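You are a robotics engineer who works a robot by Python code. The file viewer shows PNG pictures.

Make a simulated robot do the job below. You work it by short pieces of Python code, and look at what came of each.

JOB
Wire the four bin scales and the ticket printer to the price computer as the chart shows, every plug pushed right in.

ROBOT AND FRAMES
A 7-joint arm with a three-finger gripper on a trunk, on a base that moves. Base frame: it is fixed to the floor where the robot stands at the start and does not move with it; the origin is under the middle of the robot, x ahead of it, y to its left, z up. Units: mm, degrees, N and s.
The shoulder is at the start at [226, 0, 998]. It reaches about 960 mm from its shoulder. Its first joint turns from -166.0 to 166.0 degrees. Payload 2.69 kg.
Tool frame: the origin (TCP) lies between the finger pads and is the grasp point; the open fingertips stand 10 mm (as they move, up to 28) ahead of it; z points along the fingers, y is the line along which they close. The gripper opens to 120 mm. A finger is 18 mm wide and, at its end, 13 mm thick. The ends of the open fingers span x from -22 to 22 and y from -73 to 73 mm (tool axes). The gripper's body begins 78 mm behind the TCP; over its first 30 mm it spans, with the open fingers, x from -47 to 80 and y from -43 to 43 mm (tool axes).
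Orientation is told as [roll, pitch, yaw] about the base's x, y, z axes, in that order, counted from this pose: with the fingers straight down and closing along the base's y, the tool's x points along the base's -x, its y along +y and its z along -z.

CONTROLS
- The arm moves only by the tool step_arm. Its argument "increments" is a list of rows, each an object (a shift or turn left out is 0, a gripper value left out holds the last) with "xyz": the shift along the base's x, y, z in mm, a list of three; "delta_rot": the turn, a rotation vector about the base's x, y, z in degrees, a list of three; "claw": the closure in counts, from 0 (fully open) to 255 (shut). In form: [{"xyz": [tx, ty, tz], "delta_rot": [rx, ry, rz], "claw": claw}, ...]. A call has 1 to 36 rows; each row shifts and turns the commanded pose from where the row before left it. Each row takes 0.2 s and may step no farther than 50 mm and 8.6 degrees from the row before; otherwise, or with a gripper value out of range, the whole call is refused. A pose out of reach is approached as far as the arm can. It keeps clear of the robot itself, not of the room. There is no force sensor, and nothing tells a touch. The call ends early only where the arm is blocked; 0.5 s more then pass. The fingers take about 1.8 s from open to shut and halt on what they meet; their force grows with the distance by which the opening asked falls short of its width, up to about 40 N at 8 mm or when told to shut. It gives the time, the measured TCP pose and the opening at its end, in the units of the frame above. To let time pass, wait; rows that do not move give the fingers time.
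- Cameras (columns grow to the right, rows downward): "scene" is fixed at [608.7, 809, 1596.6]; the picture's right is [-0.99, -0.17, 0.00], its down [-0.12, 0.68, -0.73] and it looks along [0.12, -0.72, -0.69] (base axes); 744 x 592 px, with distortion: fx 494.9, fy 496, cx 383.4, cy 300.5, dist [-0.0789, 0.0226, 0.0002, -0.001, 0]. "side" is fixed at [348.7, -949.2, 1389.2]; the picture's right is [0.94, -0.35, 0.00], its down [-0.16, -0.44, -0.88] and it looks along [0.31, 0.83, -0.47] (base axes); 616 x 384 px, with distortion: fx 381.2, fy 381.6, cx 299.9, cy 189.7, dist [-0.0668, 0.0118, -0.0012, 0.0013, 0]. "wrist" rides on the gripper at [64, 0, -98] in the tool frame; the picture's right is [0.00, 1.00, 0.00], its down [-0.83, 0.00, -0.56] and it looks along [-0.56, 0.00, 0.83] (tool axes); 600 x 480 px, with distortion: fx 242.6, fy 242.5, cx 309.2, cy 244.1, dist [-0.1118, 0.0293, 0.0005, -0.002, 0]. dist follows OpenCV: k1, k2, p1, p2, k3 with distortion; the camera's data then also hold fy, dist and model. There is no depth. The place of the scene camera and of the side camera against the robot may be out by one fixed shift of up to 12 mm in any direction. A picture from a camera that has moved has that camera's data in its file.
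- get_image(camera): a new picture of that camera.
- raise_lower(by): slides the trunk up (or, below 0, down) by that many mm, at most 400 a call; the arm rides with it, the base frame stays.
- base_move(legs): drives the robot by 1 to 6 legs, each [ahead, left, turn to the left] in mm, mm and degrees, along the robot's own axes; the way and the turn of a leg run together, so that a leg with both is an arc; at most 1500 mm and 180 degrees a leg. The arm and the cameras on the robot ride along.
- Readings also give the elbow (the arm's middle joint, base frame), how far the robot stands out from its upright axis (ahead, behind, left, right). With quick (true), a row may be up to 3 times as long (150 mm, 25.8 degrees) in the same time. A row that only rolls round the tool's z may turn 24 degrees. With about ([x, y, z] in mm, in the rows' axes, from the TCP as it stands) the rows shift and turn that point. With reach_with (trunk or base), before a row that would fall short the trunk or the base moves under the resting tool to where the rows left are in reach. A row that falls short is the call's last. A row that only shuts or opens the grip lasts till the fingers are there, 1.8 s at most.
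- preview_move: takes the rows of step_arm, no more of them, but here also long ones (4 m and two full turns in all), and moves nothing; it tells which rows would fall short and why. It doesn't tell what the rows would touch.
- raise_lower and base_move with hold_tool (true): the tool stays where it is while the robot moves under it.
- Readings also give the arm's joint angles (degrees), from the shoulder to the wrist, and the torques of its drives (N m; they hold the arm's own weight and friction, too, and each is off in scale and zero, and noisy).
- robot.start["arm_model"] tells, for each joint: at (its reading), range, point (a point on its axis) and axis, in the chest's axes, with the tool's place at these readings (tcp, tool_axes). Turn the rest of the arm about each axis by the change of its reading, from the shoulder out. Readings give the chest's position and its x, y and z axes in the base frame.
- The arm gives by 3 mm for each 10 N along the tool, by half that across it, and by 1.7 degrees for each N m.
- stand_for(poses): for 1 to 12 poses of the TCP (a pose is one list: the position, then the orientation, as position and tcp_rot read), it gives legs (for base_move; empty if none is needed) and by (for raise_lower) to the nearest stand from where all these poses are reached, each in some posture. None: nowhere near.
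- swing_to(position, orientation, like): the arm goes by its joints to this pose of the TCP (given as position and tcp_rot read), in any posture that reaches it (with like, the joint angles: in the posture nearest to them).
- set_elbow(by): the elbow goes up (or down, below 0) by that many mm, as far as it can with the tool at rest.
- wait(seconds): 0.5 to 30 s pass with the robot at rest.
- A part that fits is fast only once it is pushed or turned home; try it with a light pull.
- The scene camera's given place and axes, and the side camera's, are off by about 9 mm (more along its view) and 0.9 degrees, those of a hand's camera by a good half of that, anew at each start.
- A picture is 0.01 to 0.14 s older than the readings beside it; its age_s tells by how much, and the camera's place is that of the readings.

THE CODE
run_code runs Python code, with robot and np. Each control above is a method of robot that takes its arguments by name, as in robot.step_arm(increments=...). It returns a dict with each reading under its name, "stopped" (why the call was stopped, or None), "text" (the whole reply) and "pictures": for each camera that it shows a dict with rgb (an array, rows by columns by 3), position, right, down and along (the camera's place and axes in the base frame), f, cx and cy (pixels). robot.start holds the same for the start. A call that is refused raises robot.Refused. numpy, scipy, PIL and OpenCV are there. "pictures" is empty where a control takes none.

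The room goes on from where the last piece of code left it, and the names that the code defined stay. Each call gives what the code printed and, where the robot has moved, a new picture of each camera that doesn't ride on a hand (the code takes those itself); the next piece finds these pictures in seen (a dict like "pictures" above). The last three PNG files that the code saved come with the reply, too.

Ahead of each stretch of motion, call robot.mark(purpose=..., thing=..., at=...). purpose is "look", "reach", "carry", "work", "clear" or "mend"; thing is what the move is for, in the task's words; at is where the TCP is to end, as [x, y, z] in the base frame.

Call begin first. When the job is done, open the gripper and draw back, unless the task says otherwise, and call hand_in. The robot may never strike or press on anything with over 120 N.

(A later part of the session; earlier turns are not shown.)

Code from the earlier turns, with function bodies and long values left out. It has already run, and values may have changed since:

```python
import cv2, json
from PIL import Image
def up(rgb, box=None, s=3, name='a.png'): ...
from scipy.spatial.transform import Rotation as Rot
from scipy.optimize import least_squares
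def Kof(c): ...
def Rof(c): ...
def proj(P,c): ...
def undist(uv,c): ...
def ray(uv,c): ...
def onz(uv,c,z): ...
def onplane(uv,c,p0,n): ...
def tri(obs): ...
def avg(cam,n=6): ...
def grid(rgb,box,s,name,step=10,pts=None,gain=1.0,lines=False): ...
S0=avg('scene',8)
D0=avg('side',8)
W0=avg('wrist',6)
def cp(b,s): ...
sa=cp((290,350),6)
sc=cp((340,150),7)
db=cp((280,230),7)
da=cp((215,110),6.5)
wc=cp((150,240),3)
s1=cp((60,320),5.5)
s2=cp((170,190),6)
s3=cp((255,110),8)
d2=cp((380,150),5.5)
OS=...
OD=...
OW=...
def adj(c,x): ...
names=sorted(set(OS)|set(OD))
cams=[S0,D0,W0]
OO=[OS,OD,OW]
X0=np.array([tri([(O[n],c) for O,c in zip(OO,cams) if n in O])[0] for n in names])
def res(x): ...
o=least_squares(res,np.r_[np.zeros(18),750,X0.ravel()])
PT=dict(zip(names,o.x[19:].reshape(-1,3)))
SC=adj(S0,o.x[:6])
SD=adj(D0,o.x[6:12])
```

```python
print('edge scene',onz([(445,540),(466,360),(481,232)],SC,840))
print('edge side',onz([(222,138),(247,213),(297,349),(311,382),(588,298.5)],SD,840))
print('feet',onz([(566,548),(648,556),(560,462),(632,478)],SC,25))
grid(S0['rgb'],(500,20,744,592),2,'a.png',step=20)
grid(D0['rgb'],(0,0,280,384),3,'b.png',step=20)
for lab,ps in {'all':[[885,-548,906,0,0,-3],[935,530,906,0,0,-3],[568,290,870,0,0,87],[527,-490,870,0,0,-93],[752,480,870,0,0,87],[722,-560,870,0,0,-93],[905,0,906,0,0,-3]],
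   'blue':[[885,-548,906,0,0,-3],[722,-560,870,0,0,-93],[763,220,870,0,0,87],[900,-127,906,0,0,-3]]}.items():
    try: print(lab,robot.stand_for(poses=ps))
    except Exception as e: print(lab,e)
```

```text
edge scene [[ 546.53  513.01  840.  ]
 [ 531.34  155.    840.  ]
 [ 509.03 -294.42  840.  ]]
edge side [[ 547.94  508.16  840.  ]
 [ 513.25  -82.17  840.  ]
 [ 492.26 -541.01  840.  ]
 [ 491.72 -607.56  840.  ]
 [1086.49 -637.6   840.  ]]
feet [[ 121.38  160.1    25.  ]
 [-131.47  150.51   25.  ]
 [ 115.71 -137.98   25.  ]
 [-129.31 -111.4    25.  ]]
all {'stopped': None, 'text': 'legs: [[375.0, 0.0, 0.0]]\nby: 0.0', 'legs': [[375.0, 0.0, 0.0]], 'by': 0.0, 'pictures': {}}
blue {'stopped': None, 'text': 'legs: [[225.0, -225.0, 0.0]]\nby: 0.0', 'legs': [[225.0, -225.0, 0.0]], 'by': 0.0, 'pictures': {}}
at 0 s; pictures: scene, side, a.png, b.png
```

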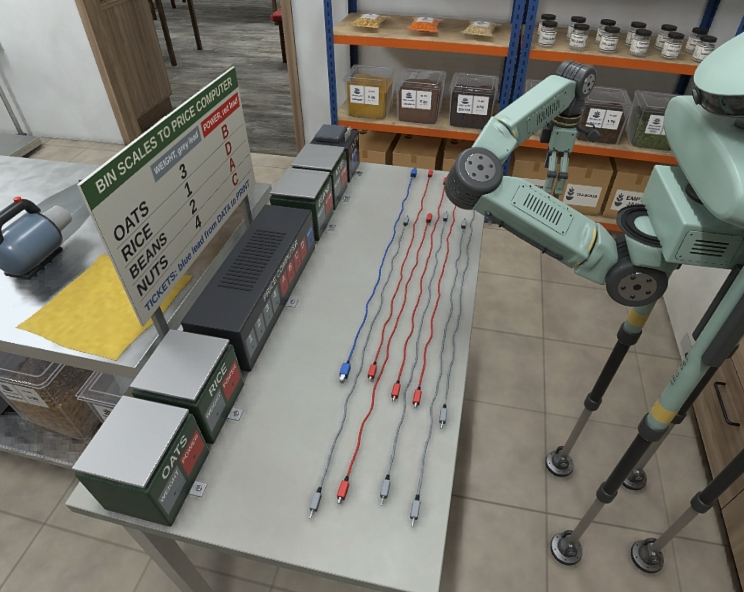

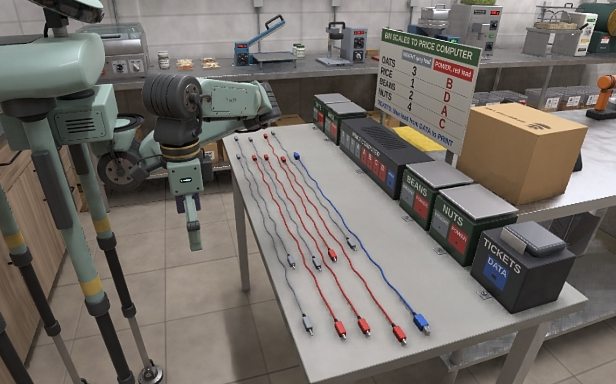

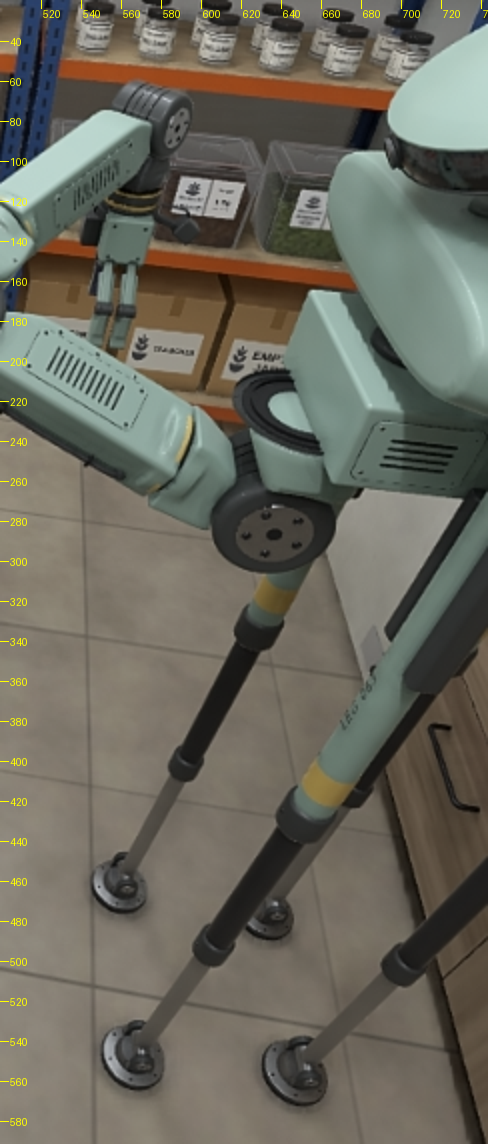

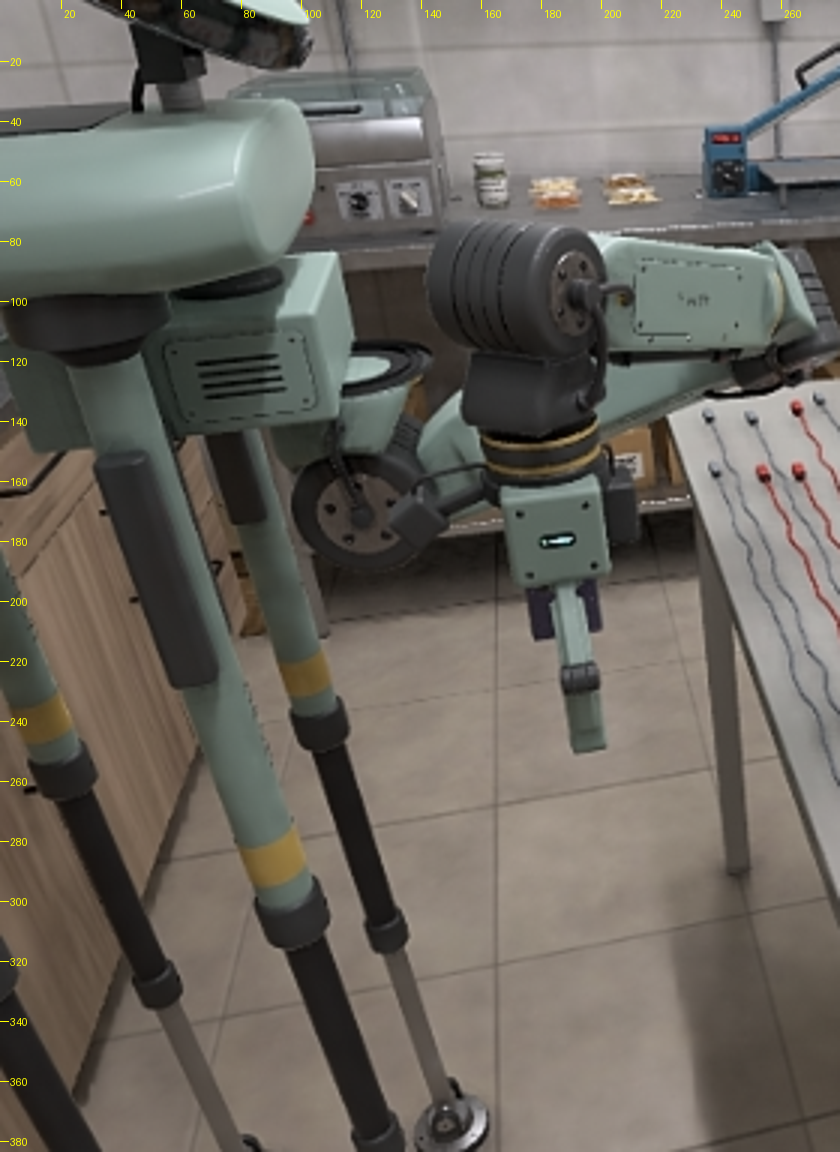

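```python
import time
AM=robot.start['arm_model']
def fk(q,full=False):
    R=np.eye(3); t=np.zeros(3); pts=[]
    for i in range(7):
        a=np.array(AM['axis'][i]); a=a/np.linalg.norm(a); p=np.array(AM['point'][i])
        pts.append(R@p+t)
        Ri=Rot.from_rotvec(a*np.radians(q[i]-AM['at'][i])).as_matrix()
        t=R@(p-Ri@p)+t; R=R@Ri
    P=R@np.array(AM['tcp'])+t; T=R@np.array(AM['tool_axes']).T
    return (P,T,np.array(pts)) if full else (P,T)
cur=np.array(robot.start['position'])
def prev(wps,yaw0=0):
    rows=[];p=cur.copy();y=yaw0
    for w in wps:
        rows.append({'xyz':list(map(float,np.array(w[:3])-p)),'delta_rot':[0,0,float(w[3]-y)]});p=np.array(w[:3],float);y=w[3]
    return robot.preview_move(increments=rows)
t0=time.time()
r=prev([[600,-300,900,0],[700,0,870,0],[600,300,870,45],[400,400,870,87],[300,300,870,87]]); print(r); print(time.time()-t0)
r=prev([[600,-300,900,0],[880,0,870,0],[920,0,870,0],[950,0,870,0]]); print(r)
```

```text
{'stopped': None, 'text': "would fall short: row 5 (row 5: the arm would meet the robot's body; short by 140.0 mm and 0.0 degrees; another posture of the arm reaches the last pose; with reach_with the robot looks for a place from which the rows are in reach)", 'would fall short': "row 5 (row 5: the arm would meet the robot's body; short by 140.0 mm and 0.0 degrees; another posture of the arm reaches the last pose; with reach_with the robot looks for a place from which the rows are in reach)", 'pictures': {}}
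0.49346208572387695
{'stopped': None, 'text': 'would fall short: row 4 (row 4: joint 7 at its end (1 is at the shoulder); short by 8.0 mm and 0.0 degrees; no clear posture reaches the last pose from here; it does with the base 100.0 mm ahead and 0.0 to the left; it does with the tool turned by [0.0, -15.0, 0.0] degrees about the base axes; with reach_with the robot looks for a place from which the rows are in reach)', 'would fall short': 'row 4 (row 4: joint 7 at its end (1 is at the shoulder); short by 8.0 mm and 0.0 degrees; no clear posture reaches the last pose from here; it does with the base 100.0 mm ahead and 0.0 to the left; it does with the tool turned by [0.0, -15.0, 0.0] degrees about the base axes; with reach_with the robot looks for a place from which the rows are in reach)', 'pictures': {}}
at 0 s; pictures: scene, side
```

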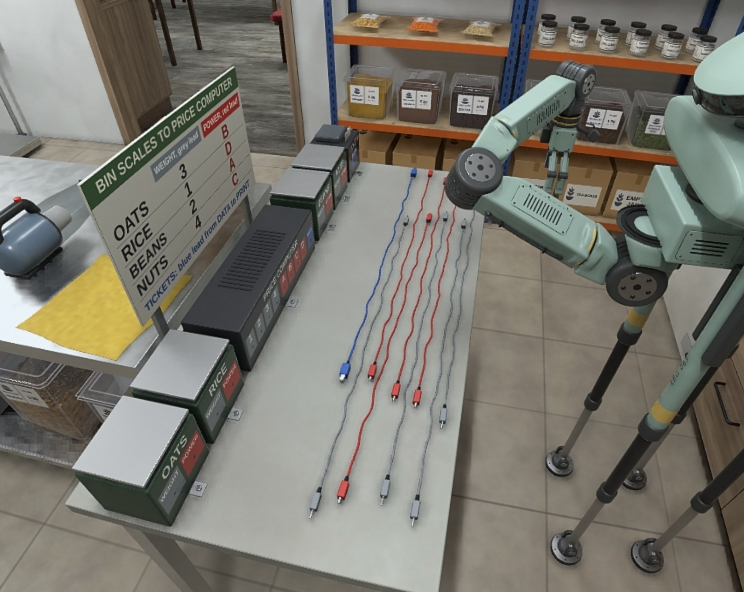

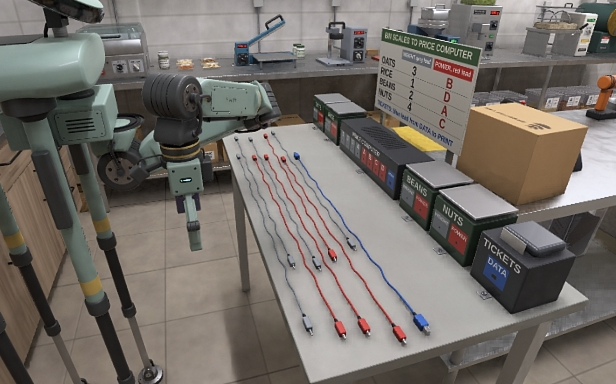

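```python
R0=np.diag([-1.,1,-1])
def Rtool(rpy): return Rot.from_euler('xyz',rpy,degrees=True).as_matrix()@R0
Rt=Rtool(robot.start['tcp_rot']); p0=np.array(robot.start['position'])
print('cam in tool',Rt.T@(W0['position']-p0), (Rof(W0)@Rt).round(4).tolist())
np.set_printoptions(precision=3,suppress=True,linewidth=160)
fp=np.array([[9,-60,10],[-9,-60,10],[22,60,10],[4,60,10],[-4,60,10],[-22,60,10]],float)
uv=proj(fp@Rt.T+p0,W0); print(uv)
a=grid(W0['rgb'],(110,190,220,320),6,None,pts=uv,gain=1.8); b=grid(W0['rgb'],(410,175,540,335),6,None,pts=uv,gain=1.8)
im=Image.new('RGB',(a.width+b.width,b.height)); im.paste(a,(0,0)); im.paste(b,(a.width,0)); im.save('a.png')
rng=np.array(AM['range'])
def ik(P,yaw,base,q0,ez=1110,cz=997):
    Rb=Rot.from_euler('z',base[2],degrees=True).as_matrix(); ch=np.array([base[0],base[1],0])+Rb@np.array([126,0,cz])
    Pt=Rb.T@(np.array(P)-ch); T=Rb.T@Rtool([0,0,yaw])
    def f(q):
        p,R,pts=fk(q,True)
        return np.r_[p-Pt,300*Rot.from_matrix(R@T.T).as_rotvec(),0.02*(pts[3][2]+cz-ez)]
    o=least_squares(f,q0); return o.x,np.abs(o.fun[:6]).max()
qf=np.array([5.2,107.6,61.7,116.8,60.5-180,-105.4,49.5-180])
A=(256,-91,8)
for n,P,y in [('1R pre',(722,-560,1000),-93),('1R',(722,-560,870),-93),('DATA',(885,-548,906),-3),('1L',(763,220,870),87),('PRINT',(900,-127,906),-3),('2L',(752,480,870),87),('3L',(711,212,870),87),('3R',(672,-570,870),-93),('4',(910,100,906),-3)]:
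    print(n,ik(P,y,A,qf+np.array([0,0,0,0,0,0,100])))
B=(202,72,15)
for n,P,y in [('OATS',(935,530,906),-3),('9L',(568,290,870),87),('8L',(597,470,870),87),('7R',(578,-525,870),-93),('5R',(621,-532,870),-93),('BEANSP',(895,-282,906),-3),('7L',(619,258,870),87)]:
    print(n,ik(P,y,B,qf+np.array([0,0,0,0,0,0,100])))
```

```text
cam in tool [ 63.43   0.71 -98.91] [[0.0029, 1.0, -0.0015], [-0.8328, 0.0016, -0.5535], [-0.5535, 0.0028, 0.8328]]
[[189.598 214.682]
 [198.064 244.021]
 [430.436 191.32 ]
 [421.587 223.728]
 [417.926 236.681]
 [410.28  262.941]]
1R pre (array([  31.273,  106.699,   73.558,   77.728, -103.649, -109.017,  -12.737]), np.float64(2.2737367544323206e-13))
1R (array([  27.144,  108.622,   93.334,   88.14 , -108.735,  -87.429,  -13.322]), np.float64(1.8189894035458565e-12))
DATA (array([  26.152,  108.919,   96.376,   62.973, -109.689,  -93.073,  -77.604]), np.float64(5.115907697472721e-13))
1L (array([  27.047,  107.512,  -81.975,  121.693, -250.949,  -87.418, -343.549]), np.float64(8.810729923425242e-13))
PRINT (array([ -43.286,  107.165,   78.428,  114.393, -110.389,  -93.008,  -62.41 ]), np.float64(2.0202853507327462e-13))
2L (array([  87.001,  250.9  ,  -81.717,   75.049, -290.579,   87.308, -239.174]), np.float64(6.609661483726314e-12))
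3L (array([-109.554,  107.229,   79.087,  129.172, -110.133,  -87.3  ,  -99.806]), np.float64(1.173987129732268e-09))
3R (array([  30.903,  108.534,   92.435,   90.736, -108.516,  -87.449,  -19.834]), np.float64(2.2923143800463257e-13))
4 (array([ -69.104,  107.391,   80.755,  107.857, -109.387,  -93.101,  -29.708]), np.float64(3.3240049662828092e-12))
OATS (array([ -51.461,  109.216,   99.455,   56.639, -111.134,  -92.94 ,   13.869]), np.float64(5.684341886080801e-13))
9L (array([-114.252,  105.999,   66.024,  151.96 , -118.37 ,  -86.566, -112.268]), np.float64(1.1368683772161603e-12))
8L (array([-112.776,  107.41 ,   80.951,  124.485, -109.385,  -87.369,  -84.657]), np.float64(2.8421709430404007e-13))
7R (array([  68.537,  110.561,  113.957,   49.789, -120.967,  -86.345,   -4.914]), np.float64(2.4075092263555833e-13))
5R (array([  72.086,  111.648,  127.1  ,   40.067, -131.947,  -85.484,    4.912]), np.float64(3.597193654059083e-10))
BEANSP (array([  22.715,  108.834,   95.504,   64.975, -109.347,  -93.105,  -69.315]), np.float64(2.5895091737462896e-13))
7L (array([ -97.822,  106.206,   68.284,  149.11 , -116.673,  -86.713, -125.647]), np.float64(2.8421709430404007e-13))
at 0 s; pictures: a.png
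```

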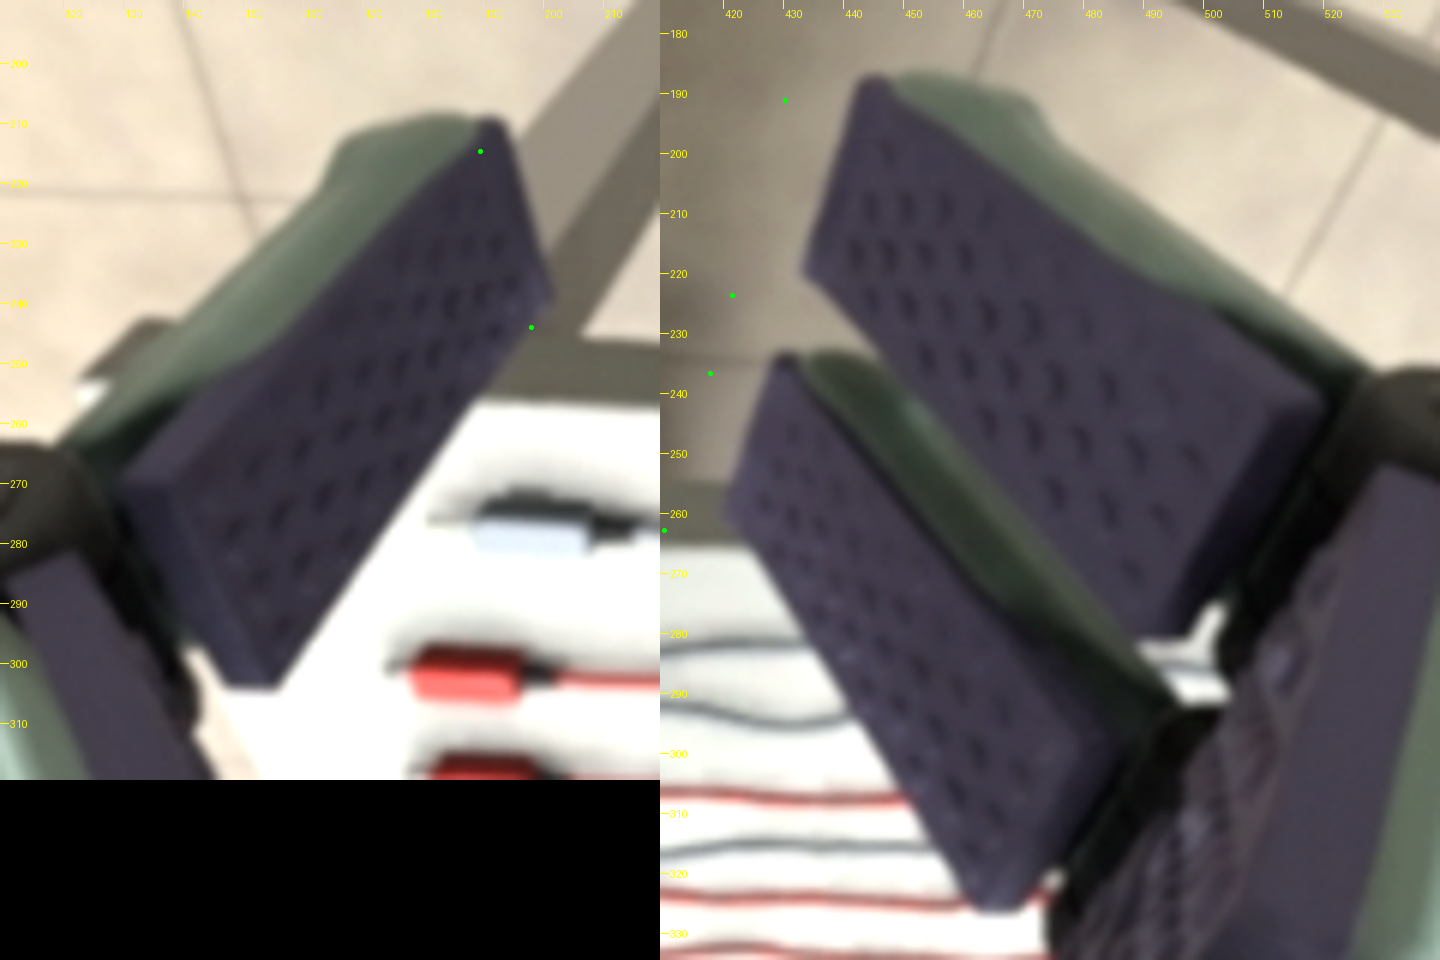

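```python
LOG=[]
def show(r):
    print({k:r[k] for k in ['stopped','t','position','tcp_rot','opening','joint angles','elbow','robot x, y, heading'] if k in r})
def snap(tag,r=None,n=4):
    c=avg('wrist',n); c['tag']=tag; c['read']={k:v for k,v in (r or last).items() if k not in('pictures','text')}; LOG.append(c); return c
last=robot.start
W0['tag']='start'; W0['read']={k:v for k,v in last.items() if k not in('pictures','text')}; LOG.append(W0)
robot.mark(purpose='reach',thing='blue lead, right plug',at=[722,-560,1000])
last=robot.base_move(legs=[[249,-106,8]]); show(last)
c=snap('standA'); grid(c['rgb'],(0,0,600,480),2,'a.png',step=50)
```

```text
{'stopped': None, 't': 2.0, 'position': [660.9, -377.9, 999.6], 'tcp_rot': [0.0, 0.0, 7.8], 'opening': 119.8, 'joint angles': [5.2, 107.6, 61.7, 116.8, 60.5, 105.4, 49.5], 'elbow': [818.7, -72.1, 1122.2], 'robot x, y, heading': [258.0, -89.8, 7.7]}
at 2 s; pictures: scene, side, a.png
```

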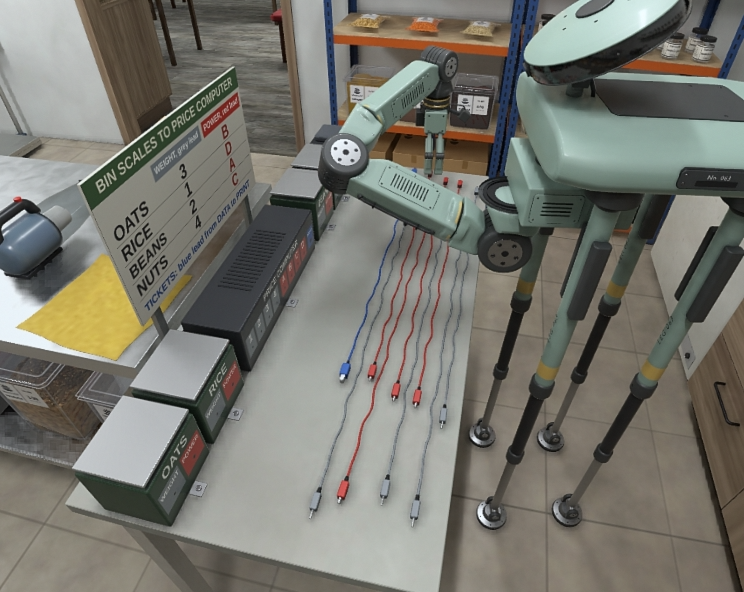

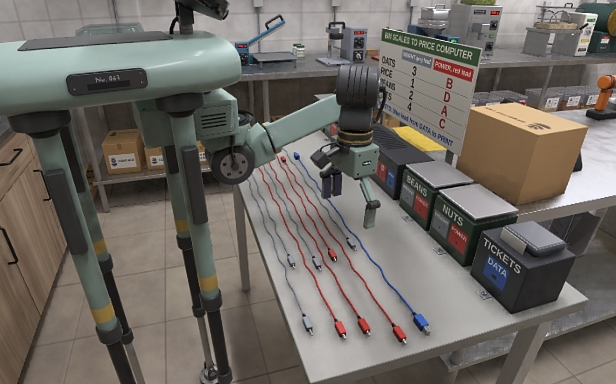

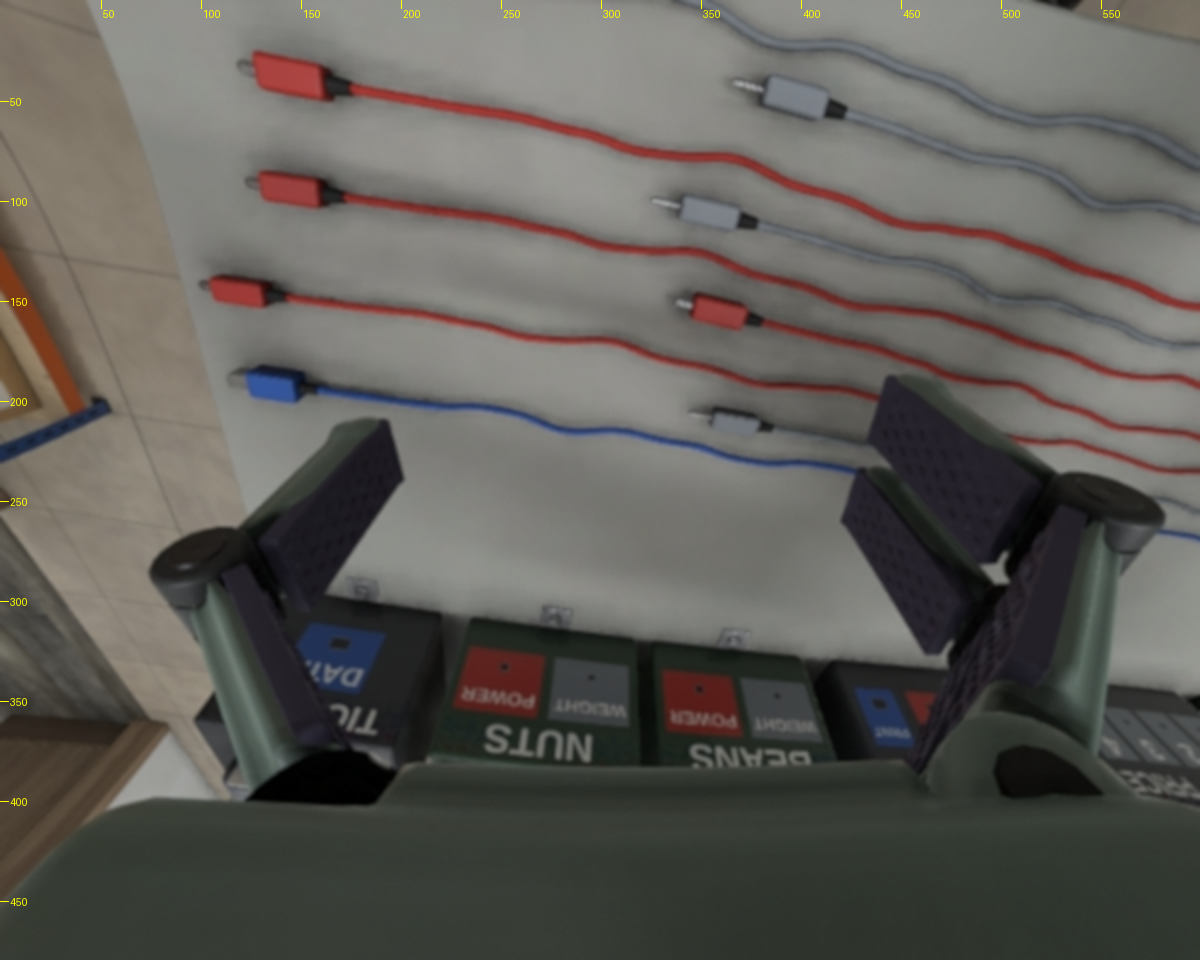

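```python
robot.mark(purpose='reach',thing='blue lead, right plug',at=[722,-560,990])
try:
    last=robot.swing_to(position=[722,-558,990],orientation=[0,0,-93],like=[31,107,75,78,-104,-107,-13]); show(last)
    c=snap('1Rhigh'); grid(c['rgb'],(0,0,600,480),2,'a.png',step=50)
except robot.Refused as e: print(e)
```

```text
{'stopped': None, 't': 7.8, 'position': [722.9, -557.2, 990.1], 'tcp_rot': [0.3, 0.1, -93.1], 'opening': 119.8, 'joint angles': [31.2, 104.4, 72.4, 79.3, -101.4, -109.6, -13.7], 'elbow': [785.7, -223.5, 1097.5], 'robot x, y, heading': [259.4, -90.8, 7.8]}
at 8 s; pictures: scene, side, a.png
```

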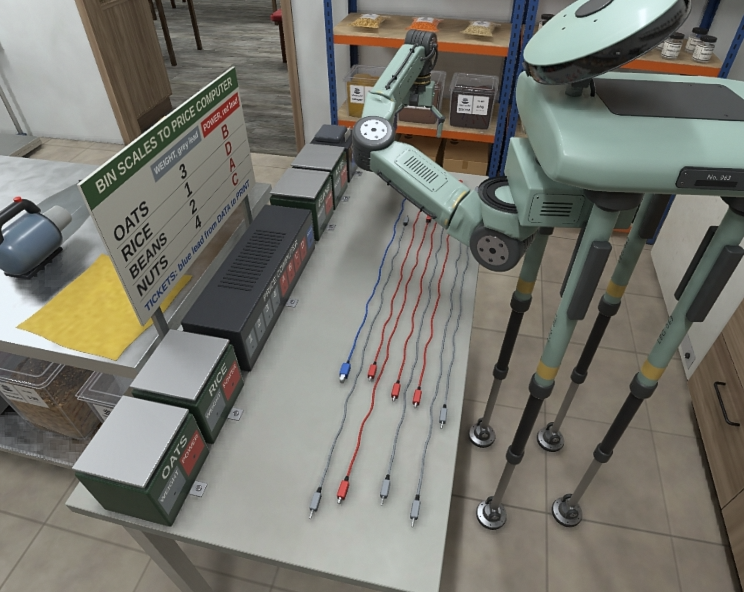

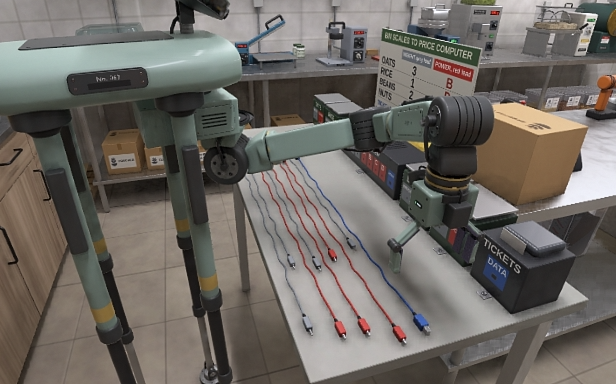

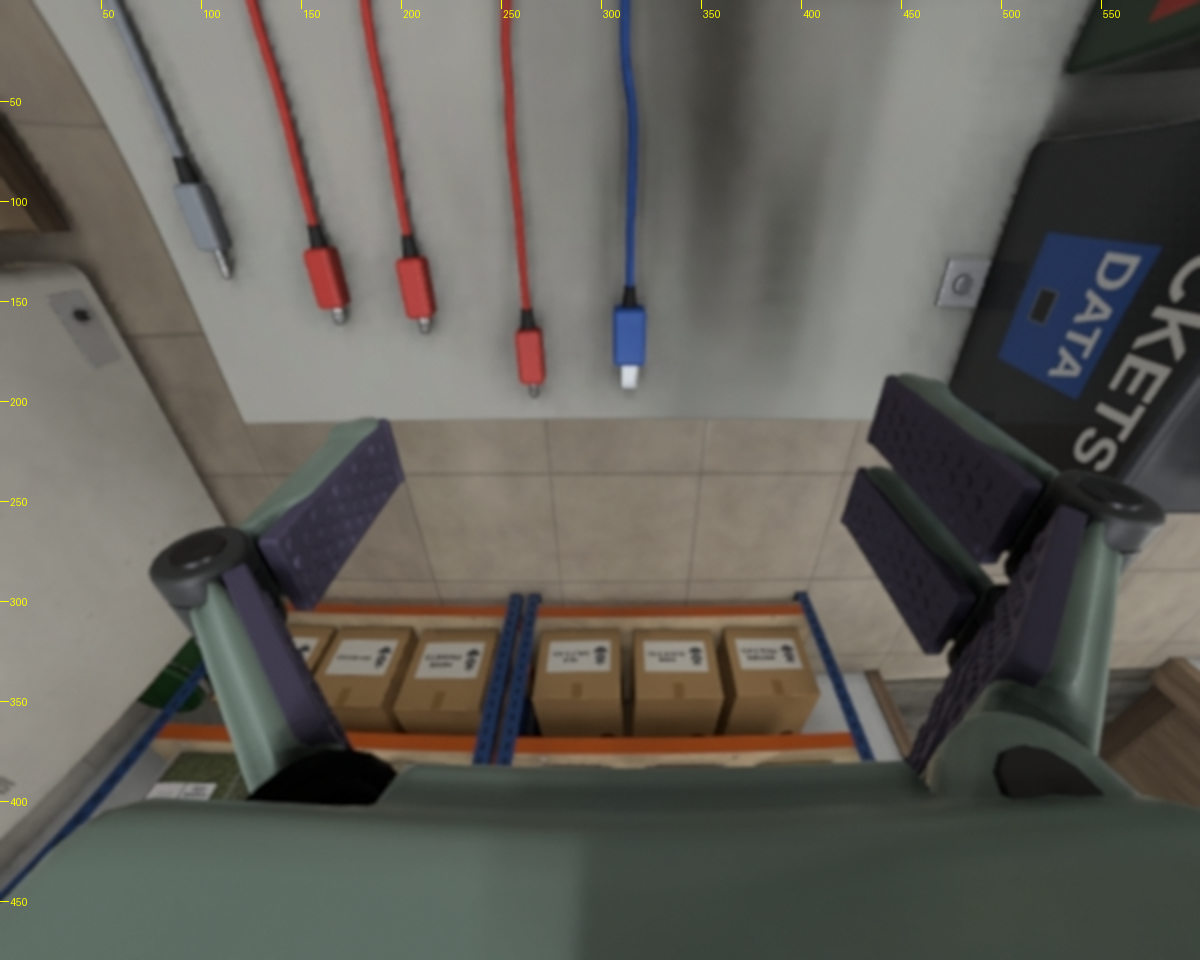

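```python
from scipy.interpolate import PchipInterpolator
cmd=np.array([722,-558,990,-93.]); claw=0
def cl(mm): return int(round(255*(1-mm/120)))
def mkrows(wps,vmax=40,wmax=8,nmin=2,claws=None):
    W=np.array([cmd]+[list(w) for w in wps],float)
    def cost(D): return np.maximum(np.linalg.norm(D[:,:3],axis=1)/vmax,np.abs(D[:,3])/wmax)
    s=np.r_[0,np.cumsum(np.sqrt(cost(np.diff(W,axis=0))+1e-6))]
    ss=np.linspace(0,s[-1],600)
    C=PchipInterpolator(s,W)(ss) if len(W)>2 else W[0]+np.outer(ss/s[-1],W[1]-W[0])
    L=np.r_[0,np.cumsum(cost(np.diff(C,axis=0))+1e-12)]
    n=nmin
    while True:
        v=np.minimum(1,np.minimum((np.arange(n)+.8)/2.2,(n-np.arange(n)-.35)/2.6))
        if v.sum()>=L[-1]: break
        n+=1
    u=np.r_[0,np.cumsum(v)]/v.sum()*L[-1]
    Q=np.stack([np.interp(u,L,C[:,k]) for k in range(4)],1); Q[-1]=W[-1]
    rows=[{'xyz':[float(x) for x in d[:3]],'delta_rot':[0,0,float(d[3])]} for d in np.diff(Q,axis=0)]
    if claws:
        for f,c_ in claws: rows[min(len(rows)-1,int(f*len(rows)))]['claw']=int(c_)
    return rows,Q
def go(wps,claws=None,quiet=False,check=False,**k):
    global cmd,last
    rows,Q=mkrows(wps,claws=claws,**k)
    if check:
        t=robot.preview_move(increments=rows[:36])['text']
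        if 'would fall short: row' in t: raise RuntimeError(t)
    for i in range(0,len(rows),36):
        last=robot.step_arm(increments=rows[i:i+36])
        if last['stopped']: print('STOPPED',last['text']); cmd=np.r_[last['position'],last['tcp_rot'][2]]; raise RuntimeError('stopped')
    cmd=Q[-1].copy()
    if not quiet: brief()
    return last
def brief():
    print('t',last['t'],'cmd',cmd.round(1),'err',(np.array(last['position'])-cmd[:3]).round(1),'rot',last['tcp_rot'],'open',last['opening'],'elbow',last['elbow'],'q',last['joint angles'])
_snap=snap
def snap(tag,n=4):
    c=_snap(tag,None,n); c['cmd']=cmd.copy(); return c
LOG[-1]['cmd']=cmd.copy()
robot.mark(purpose='reach',thing='blue lead, right plug',at=[722,-560,872])
go([[722,-560,905,-93]],claws=[(0,cl(34))],nmin=7)
print(last['text'])
c=snap('1Rpre'); grid(c['rgb'],(0,0,600,480),2,'a.png',step=50)
```

```text
t 9.7 cmd [ 722. -560.  905.  -93.] err [ 0.4 -1.8  0. ] rot [0.0, 0.3, -93.1] open 33.4 elbow [799.4, -215.7, 1066.9] q [28.7, 100.0, 79.6, 85.5, -99.5, -101.2, -15.1]
t: 9.7
position: [722.4, -561.8, 905.0]
tcp_rot: [0.0, 0.3, -93.1]
opening: 33.4
joint angles: [28.7, 100.0, 79.6, 85.5, -99.5, -101.2, -15.1]
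joint torques: [0.07, 19.79, -9.95, -0.94, 0.02, -0.01, 0.0]
elbow: [799.4, -215.7, 1066.9]
joints allow a turn about the tool's z of: [180.0, -160.0]
trunk travel left (down, up): [-575.0, 38.0]
robot x, y, heading: [259.4, -90.8, 7.8]
stands out: [585.0, 306.0, 306.0, 581.0]
chest position: [382.2, -70.6, 996.9]
chest axes: [[0.9906, 0.1367, 0.0], [-0.1367, 0.9906, 0.0], [0.0, 0.0, 1.0]]
at 10 s; pictures: scene, side, a.png
```

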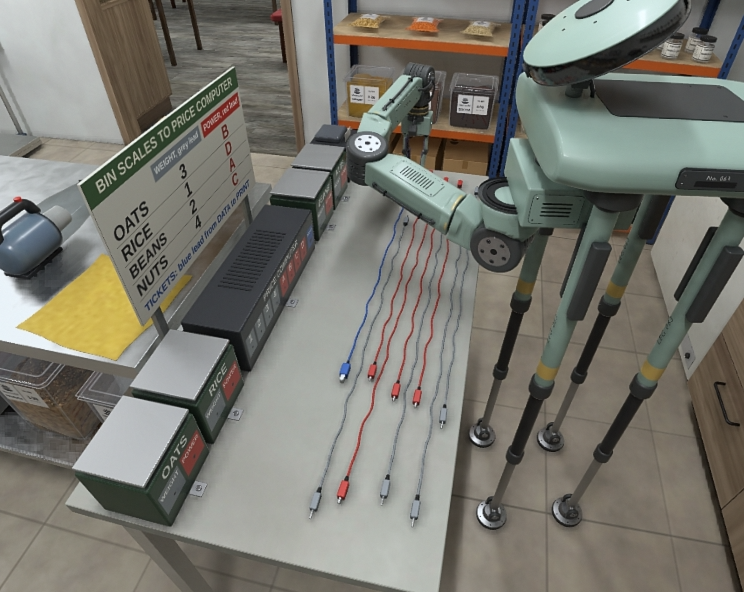

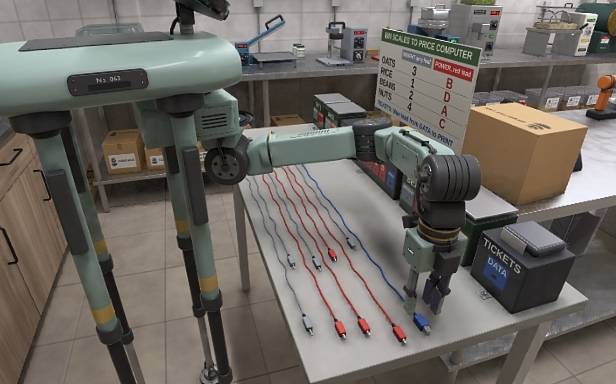

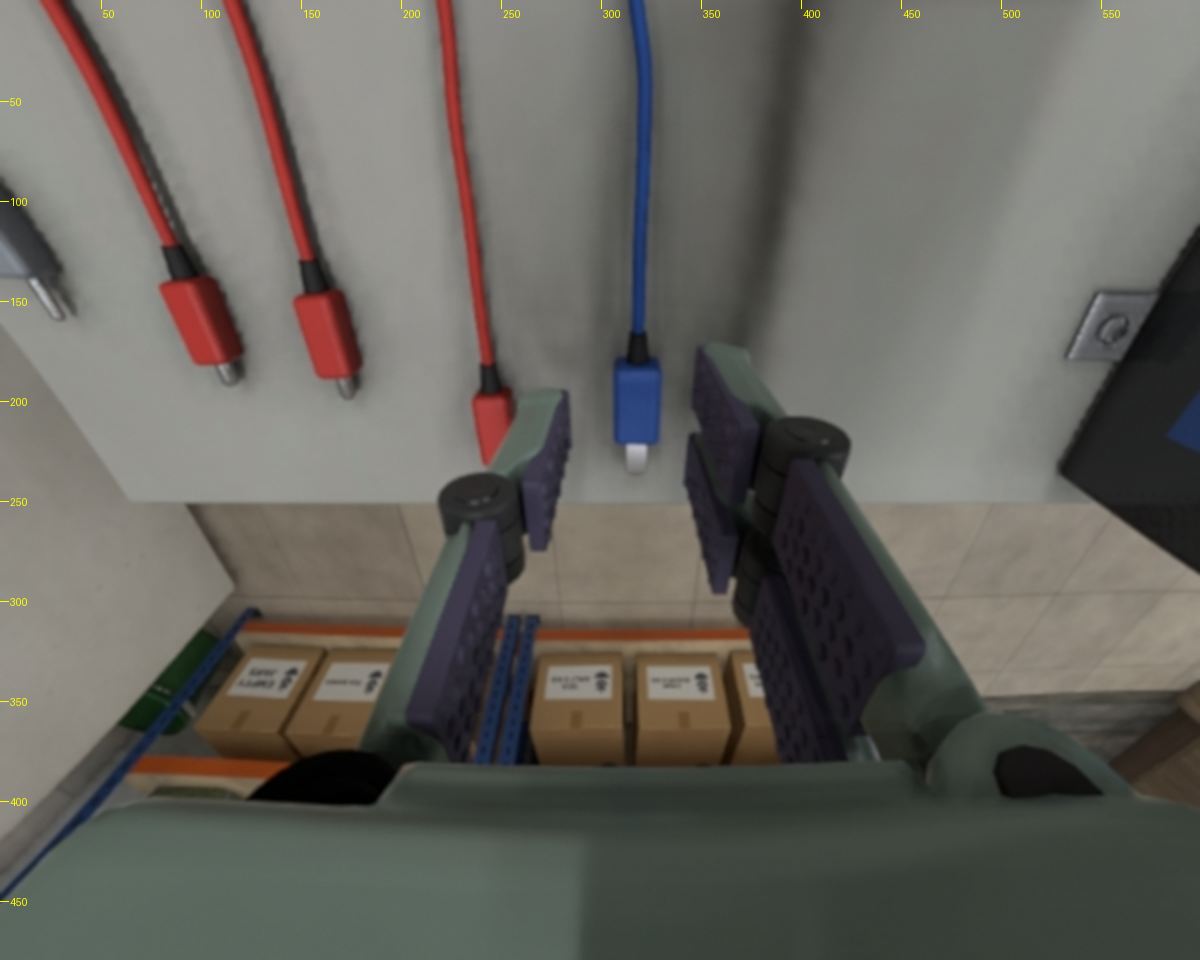

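```python
def toolpose(c):
    # tool pose implied by the camera data of the picture
    Rc=Rof(c); a=np.array([-64,0,98.]); a/=np.linalg.norm(a)
    return Rc
for c in LOG:
    Rt=Rtool(c['read']['tcp_rot']); p=np.array(c['read']['position'])
    print(c['tag'],Rt.T@(c['position']-p),(Rof(c)@Rt).round(4).tolist(), c.get('cmd'))
c=LOG[-1]
grid(c['rgb'],(230,150,400,310),7,'a.png',gain=1.5)
a=grid(LOG[-2]['rgb'],(460,100,600,215),6,None,gain=1.5); b=grid(LOG[1]['rgb'],(130,280,270,395),6,None,gain=1.5)
im=Image.new('RGB',(a.width+b.width,b.height)); im.paste(a,(0,0)); im.paste(b,(a.width,0)); im.save('b.png')
```

```text
start [ 63.426   0.711 -98.911] [[0.0029, 1.0, -0.0015], [-0.8328, 0.0016, -0.5535], [-0.5535, 0.0028, 0.8328]] None
standA [ 63.53    0.426 -97.3  ] [[0.0046, 1.0, -0.0003], [-0.8313, 0.0036, -0.5559], [-0.5559, 0.0028, 0.8313]] None
1Rhigh [ 62.83   -0.08  -97.292] [[0.0044, 1.0, 0.0016], [-0.8309, 0.0046, -0.5564], [-0.5564, 0.0012, 0.8309]] [ 722. -558.  990.  -93.]
1Rpre [ 65.897  -0.236 -97.956] [[0.005, 1.0, 0.0029], [-0.8301, 0.0058, -0.5577], [-0.5577, 0.0003, 0.8301]] [ 722. -560.  905.  -93.]
at 10 s; pictures: a.png, b.png
```

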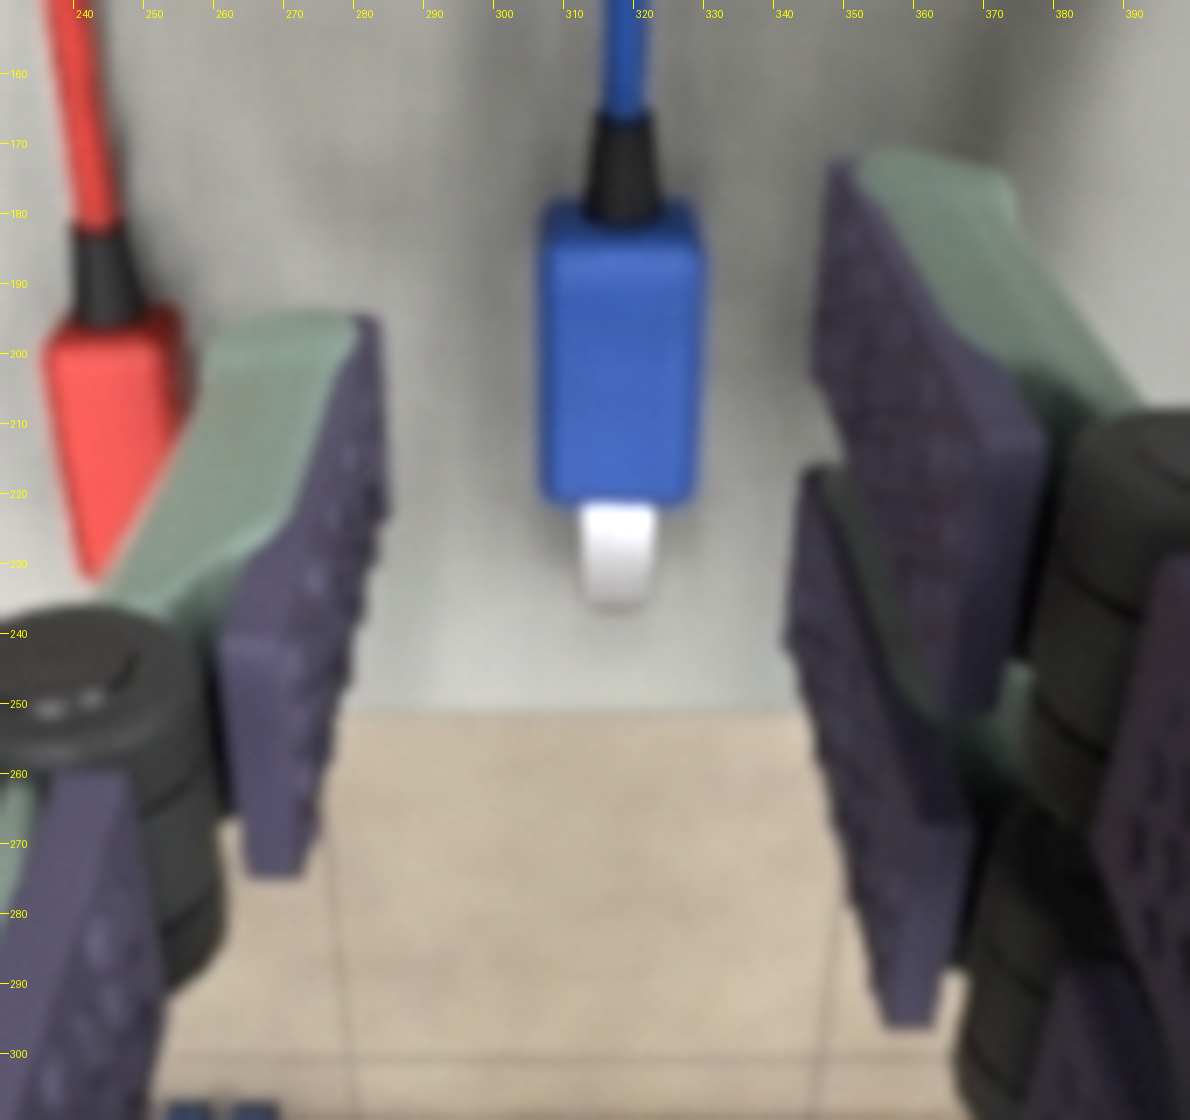

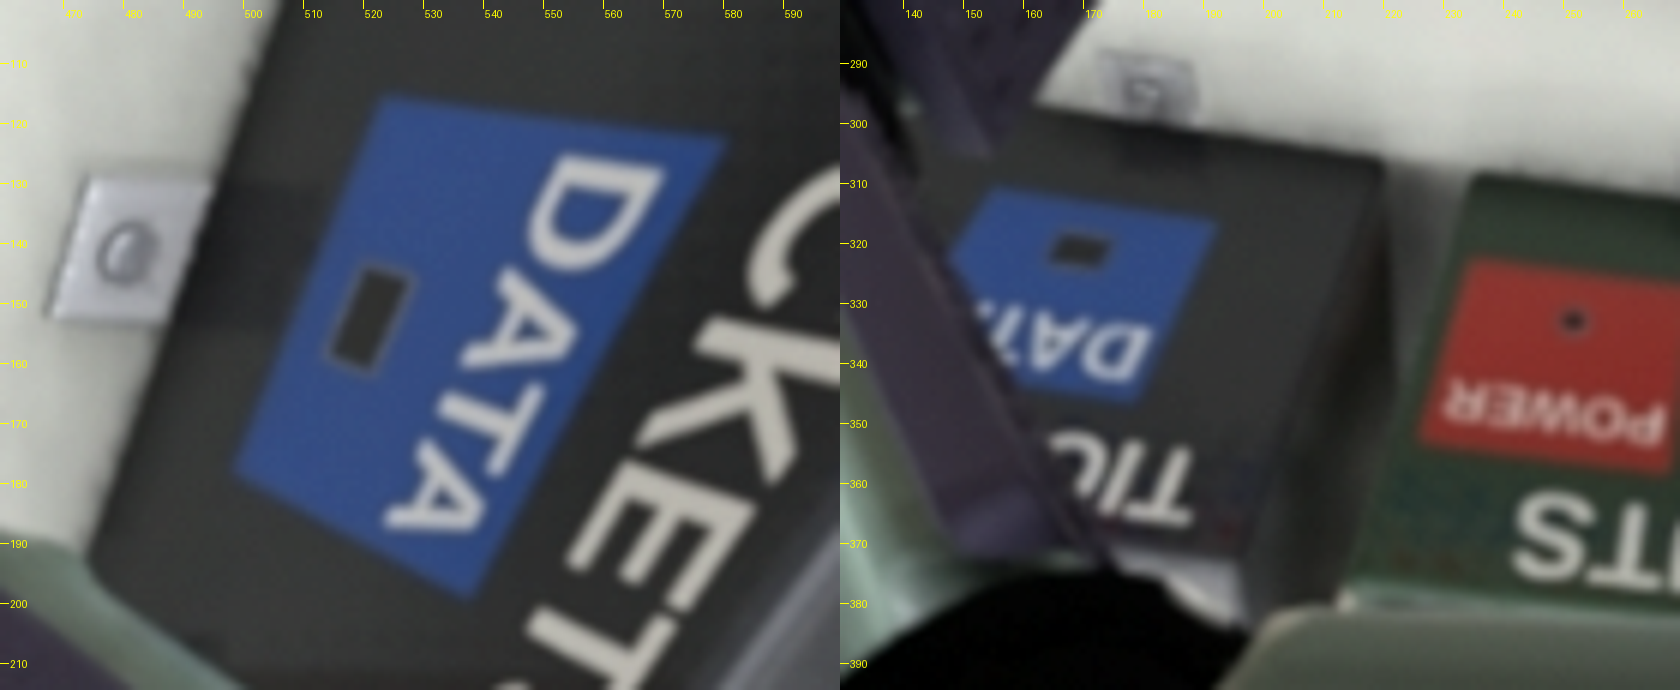

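```python
from scipy.ndimage import map_coordinates, gaussian_filter
from scipy.spatial import ConvexHull
a_=np.array([-0.5559,0,0.8313]); a_/=np.linalg.norm(a_)
RCT=np.array([[0,1,0],np.cross(a_,[0,1,0]),a_])   # rows: cam axes in tool frame
RG=Rof({'right':[0.0042,1,0.0007],'down':[-0.8313,0.0039,-0.5559],'along':[-0.5559,0.0018,0.8313]})
TG=np.array([64.,0,-98])
def pic_tool(c):
    R=Rof(c).T@RG; return c['position']-R@TG,R
def mkcam(c,p,R,he):
    d={k:c[k] for k in('f','fy','cx','cy','dist','rgb')}
    Rc=RG@Rot.from_rotvec(np.radians(he[3:6])).as_matrix().T
    d['position']=p+R@(TG+he[:3]); d['right'],d['down'],d['along']=Rc@R.T; return d
def Rof(c,_o=Rof):
    R=np.array([c['right'],c['down'],c['along']],float)
    return R if abs(R@R.T-np.eye(3)).max()<1e-9 else _o(c)
for c in LOG:
    p,R=pic_tool(c); print(c['tag'],p,Rot.from_matrix(R@R0).as_euler('xyz',degrees=True),c['read']['position'],c['read']['tcp_rot'],c.get('cmd'))
KIND={'1':'b','2':'g','3':'r','4':'r','5':'r','6':'g','7':'r','8':'g','9':'g'}
DIM={'b':[32,16,14.],'r':[32,13,13.],'g':[33,11,11.]}
RR=1.5
SG=np.array([[i,j,k] for i in(-1,1) for j in(-1,1) for k in(-1,1)],float)
def boxpts(cen,yaw,dim,pitch=0):
    return cen+(SG*(np.array(dim)/2-RR))@Rot.from_euler('ZY',[yaw,pitch],degrees=True).as_matrix().T
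def chan(rgb,k):
    a=rgb.astype(float)
    return {'r':a[...,0]-(a[...,1]+a[...,2])/2,'b':a[...,2]-(a[...,0]+a[...,1])/2,'g':a[...,2]-(a[...,0]+a[...,1])/2}[k]
def edge_along(ch,p,n,w=3.0):
    t=np.arange(-w-1.5,w+1.51,.25); v=map_coordinates(ch,[p[1]+t*n[1],p[0]+t*n[0]],order=1,mode='nearest')
    g=-np.gradient(gaussian_filter(v,2),t); m=(np.abs(t)<=w); i=np.argmax(np.where(m,g,-1e9))
    if g[i]<=0 or abs(t[i])>=w: return None,0
    ww=np.clip(g-.6*g[i],0,None)*(np.abs(t-t[i])<1.6); return p+n*(ww@t/ww.sum()),g[i]
def sil_edges(cam,cen,yaw,dim,k,w=3.0,mask=None):
    P=boxpts(cen,yaw,dim); uv=proj(P,cam); ch=chan(cam['rgb'],k); h=ConvexHull(uv).vertices
    rp=RR*cam['f']/((cen-cam['position'])@cam['along']); out=[]
    ax=np.array([np.cos(np.radians(yaw)),np.sin(np.radians(yaw)),0])
    for i,j in zip(h,np.roll(h,-1)):
        d=uv[j]-uv[i]; L=np.linalg.norm(d)
        if L<3: continue
        n=np.array([d[1],-d[0]])/L
        if n@(uv[i]-uv.mean(0))<0: n=-n
        rear=SG[i,0]<0 and SG[j,0]<0
        for s in np.linspace(.08,.92,max(2,int(L/1.5))):
            if rear and SG[i,1]!=SG[j,1] and .15<s<.85: continue
            p=uv[i]+s*d+n*rp
            if not(3<p[0]<596 and 3<p[1]<476): continue
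            if mask is not None and mask[int(p[1]),int(p[0])]: continue
            q,g=edge_along(ch,p,n,w)
            if q is not None and g>(1.2 if k=='g' else 5): out.append((i,j,q[0],q[1],n[0],n[1]))
    return np.array(out)
def sil_res(cam,cen,yaw,dim,E,pitch=0):
    P=boxpts(cen,yaw,dim,pitch); uv=proj(P,cam); i=E[:,0].astype(int); j=E[:,1].astype(int)
    d=uv[j]-uv[i]; n=np.c_[d[:,1],-d[:,0]]/np.linalg.norm(d,axis=1)[:,None]; n*=np.sign((n*E[:,4:6]).sum(1))[:,None]
    rp=RR*cam['f']/((cen-cam['position'])@cam['along'])
    return ((E[:,2:4]-uv[i])*n).sum(1)-rp
def blob(cam,uv,k,r=14):
    ch=chan(cam['rgb'],k); x,y=int(uv[0]),int(uv[1]); x0=max(0,x-2*r); y0=max(0,y-2*r)
    sub=gaussian_filter(ch[y0:y+2*r,x0:x+2*r],1.5); yy,xx=np.mgrid[:sub.shape[0],:sub.shape[1]]
    near=np.hypot(xx+x0-uv[0],yy+y0-uv[1])<r; m=np.where(near,sub,-1e9); j=np.unravel_index(m.argmax(),m.shape)
    bg=np.median(sub); n,lab=cv2.connectedComponents((sub>bg+.62*(sub[j]-bg)).astype(np.uint8)); mm=lab==lab[j]
    return np.array([xx[mm].mean()+x0,yy[mm].mean()+y0])
def fit_plug(cam,cen,yaw,k,dim=None,zfix=True,useblob=True,mask=None):
    dim=dim or DIM[k]; cen=np.array(cen,float)
    if useblob: cen=onz(blob(cam,proj(cen,cam)[0],k),cam,cen[2])[0]
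    for w in(3.5,2.5,2):
        E=sil_edges(cam,cen,yaw,dim,k,w,mask)
        o=least_squares(lambda x:np.r_[sil_res(cam,np.r_[x[:2],cen[2]],x[2],dim,E),(x[2]-yaw)*.1],np.r_[cen[:2],yaw],loss='soft_l1',f_scale=.4)
        cen=np.r_[o.x[:2],cen[2]]; yaw=o.x[2]
    return cen,yaw,E,np.sqrt(np.mean(o.fun**2))
HE=np.array([-1.5,-3.5,4,0,0,0.])
VIS={0:['9R','7R','5R','3R','1R','8R','6R','4R','2R'],1:['7R','5R','3R','1R','8R','6R','4R','2R'],2:['9R','7R','5R','3R','1R'],3:['7R','5R','1R']}
EO=[]
for v,ns in VIS.items():
    cam=mkcam(LOG[v],*pic_tool(LOG[v]),HE)
    for n in ns:
        cen,yaw,E,e=fit_plug(cam,PT[n],-93,KIND[n[0]]); EO.append((v,n,E,cen,yaw)); print(v,n,cen,round(yaw,1),len(E),round(e,2))
grid(LOG[1]['rgb'],(90,10,440,230),3.5,'a.png',step=50,pts=np.vstack([e[2][:,2:4] for e in EO if e[0]==1]))
```

```text
start [ 360.891 -340.567 1000.429] [0.122 0.064 0.022] [360.6, -341.4, 999.7] [0.0, -0.1, 0.1] None
standA [ 661.291 -377.292  998.9  ] [ 0.059 -0.     7.82 ] [660.9, -377.9, 999.6] [0.0, 0.0, 7.8] None
1Rhigh [ 722.684 -558.422  989.43 ] [  0.25    0.063 -93.088] [722.9, -557.2, 990.1] [0.3, 0.1, -93.1] [ 722. -558.  990.  -93.]
1Rpre [ 722.084 -560.095  905.104] [ -0.128   0.176 -93.057] [722.4, -561.8, 905.0] [0.0, 0.3, -93.1] [ 722. -560.  905.  -93.]
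0 9R [ 521.897 -492.638  845.378] -93.3 22 0.8
0 7R [ 567.569 -530.75   846.438] -97.9 15 0.43
0 5R [ 617.194 -537.911  846.225] -55.4 12 0.75
0 3R [ 666.326 -574.517  846.308] -56.1 11 0.7
0 1R [ 709.818 -567.768  847.622] -103.1 23 0.67
0 8R [ 559.972 -316.31   844.998] -90.2 24 0.76
0 6R [ 599.771 -341.906  845.249] -96.8 19 0.64
0 4R [ 656.248 -334.181  846.462] -91.6 26 0.27
0 2R [ 710.276 -309.993  845.177] -100.7 17 0.3
1 7R [ 577.735 -533.016  846.438] -94.5 49 0.68
1 5R [ 620.667 -540.569  846.225] -88.9 39 0.85
1 3R [ 670.473 -575.018  846.308] -82.5 22 0.8
1 1R [ 721.137 -567.988  847.622] -76.5 17 0.85
1 8R [ 556.951 -316.103  844.998] -92.5 50 0.52
1 6R [ 607.034 -350.197  845.249] -92.2 40 0.29
1 4R [ 651.786 -328.214  846.462] -98.2 37 1.01
1 2R [ 726.874 -304.084  845.177] -98.2 18 0.33
2 9R [ 533.068 -492.118  845.378] -91.6 56 0.48
2 7R [ 583.668 -523.207  846.438] -97.3 44 1.01
2 5R [ 626.078 -531.52   846.225] -94.3 38 1.23
2 3R [ 675.062 -568.356  846.308] -96.3 41 0.89
2 1R [ 724.705 -560.65   847.622] -92.7 48 0.47
3 7R [ 582.474 -523.4    846.438] -92.3 43 0.51
3 5R [ 624.57  -531.56   846.225] -92.4 41 0.43
3 1R [ 724.249 -565.893  847.622] -93.1 58 0.77
at 10 s; pictures: a.png
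```

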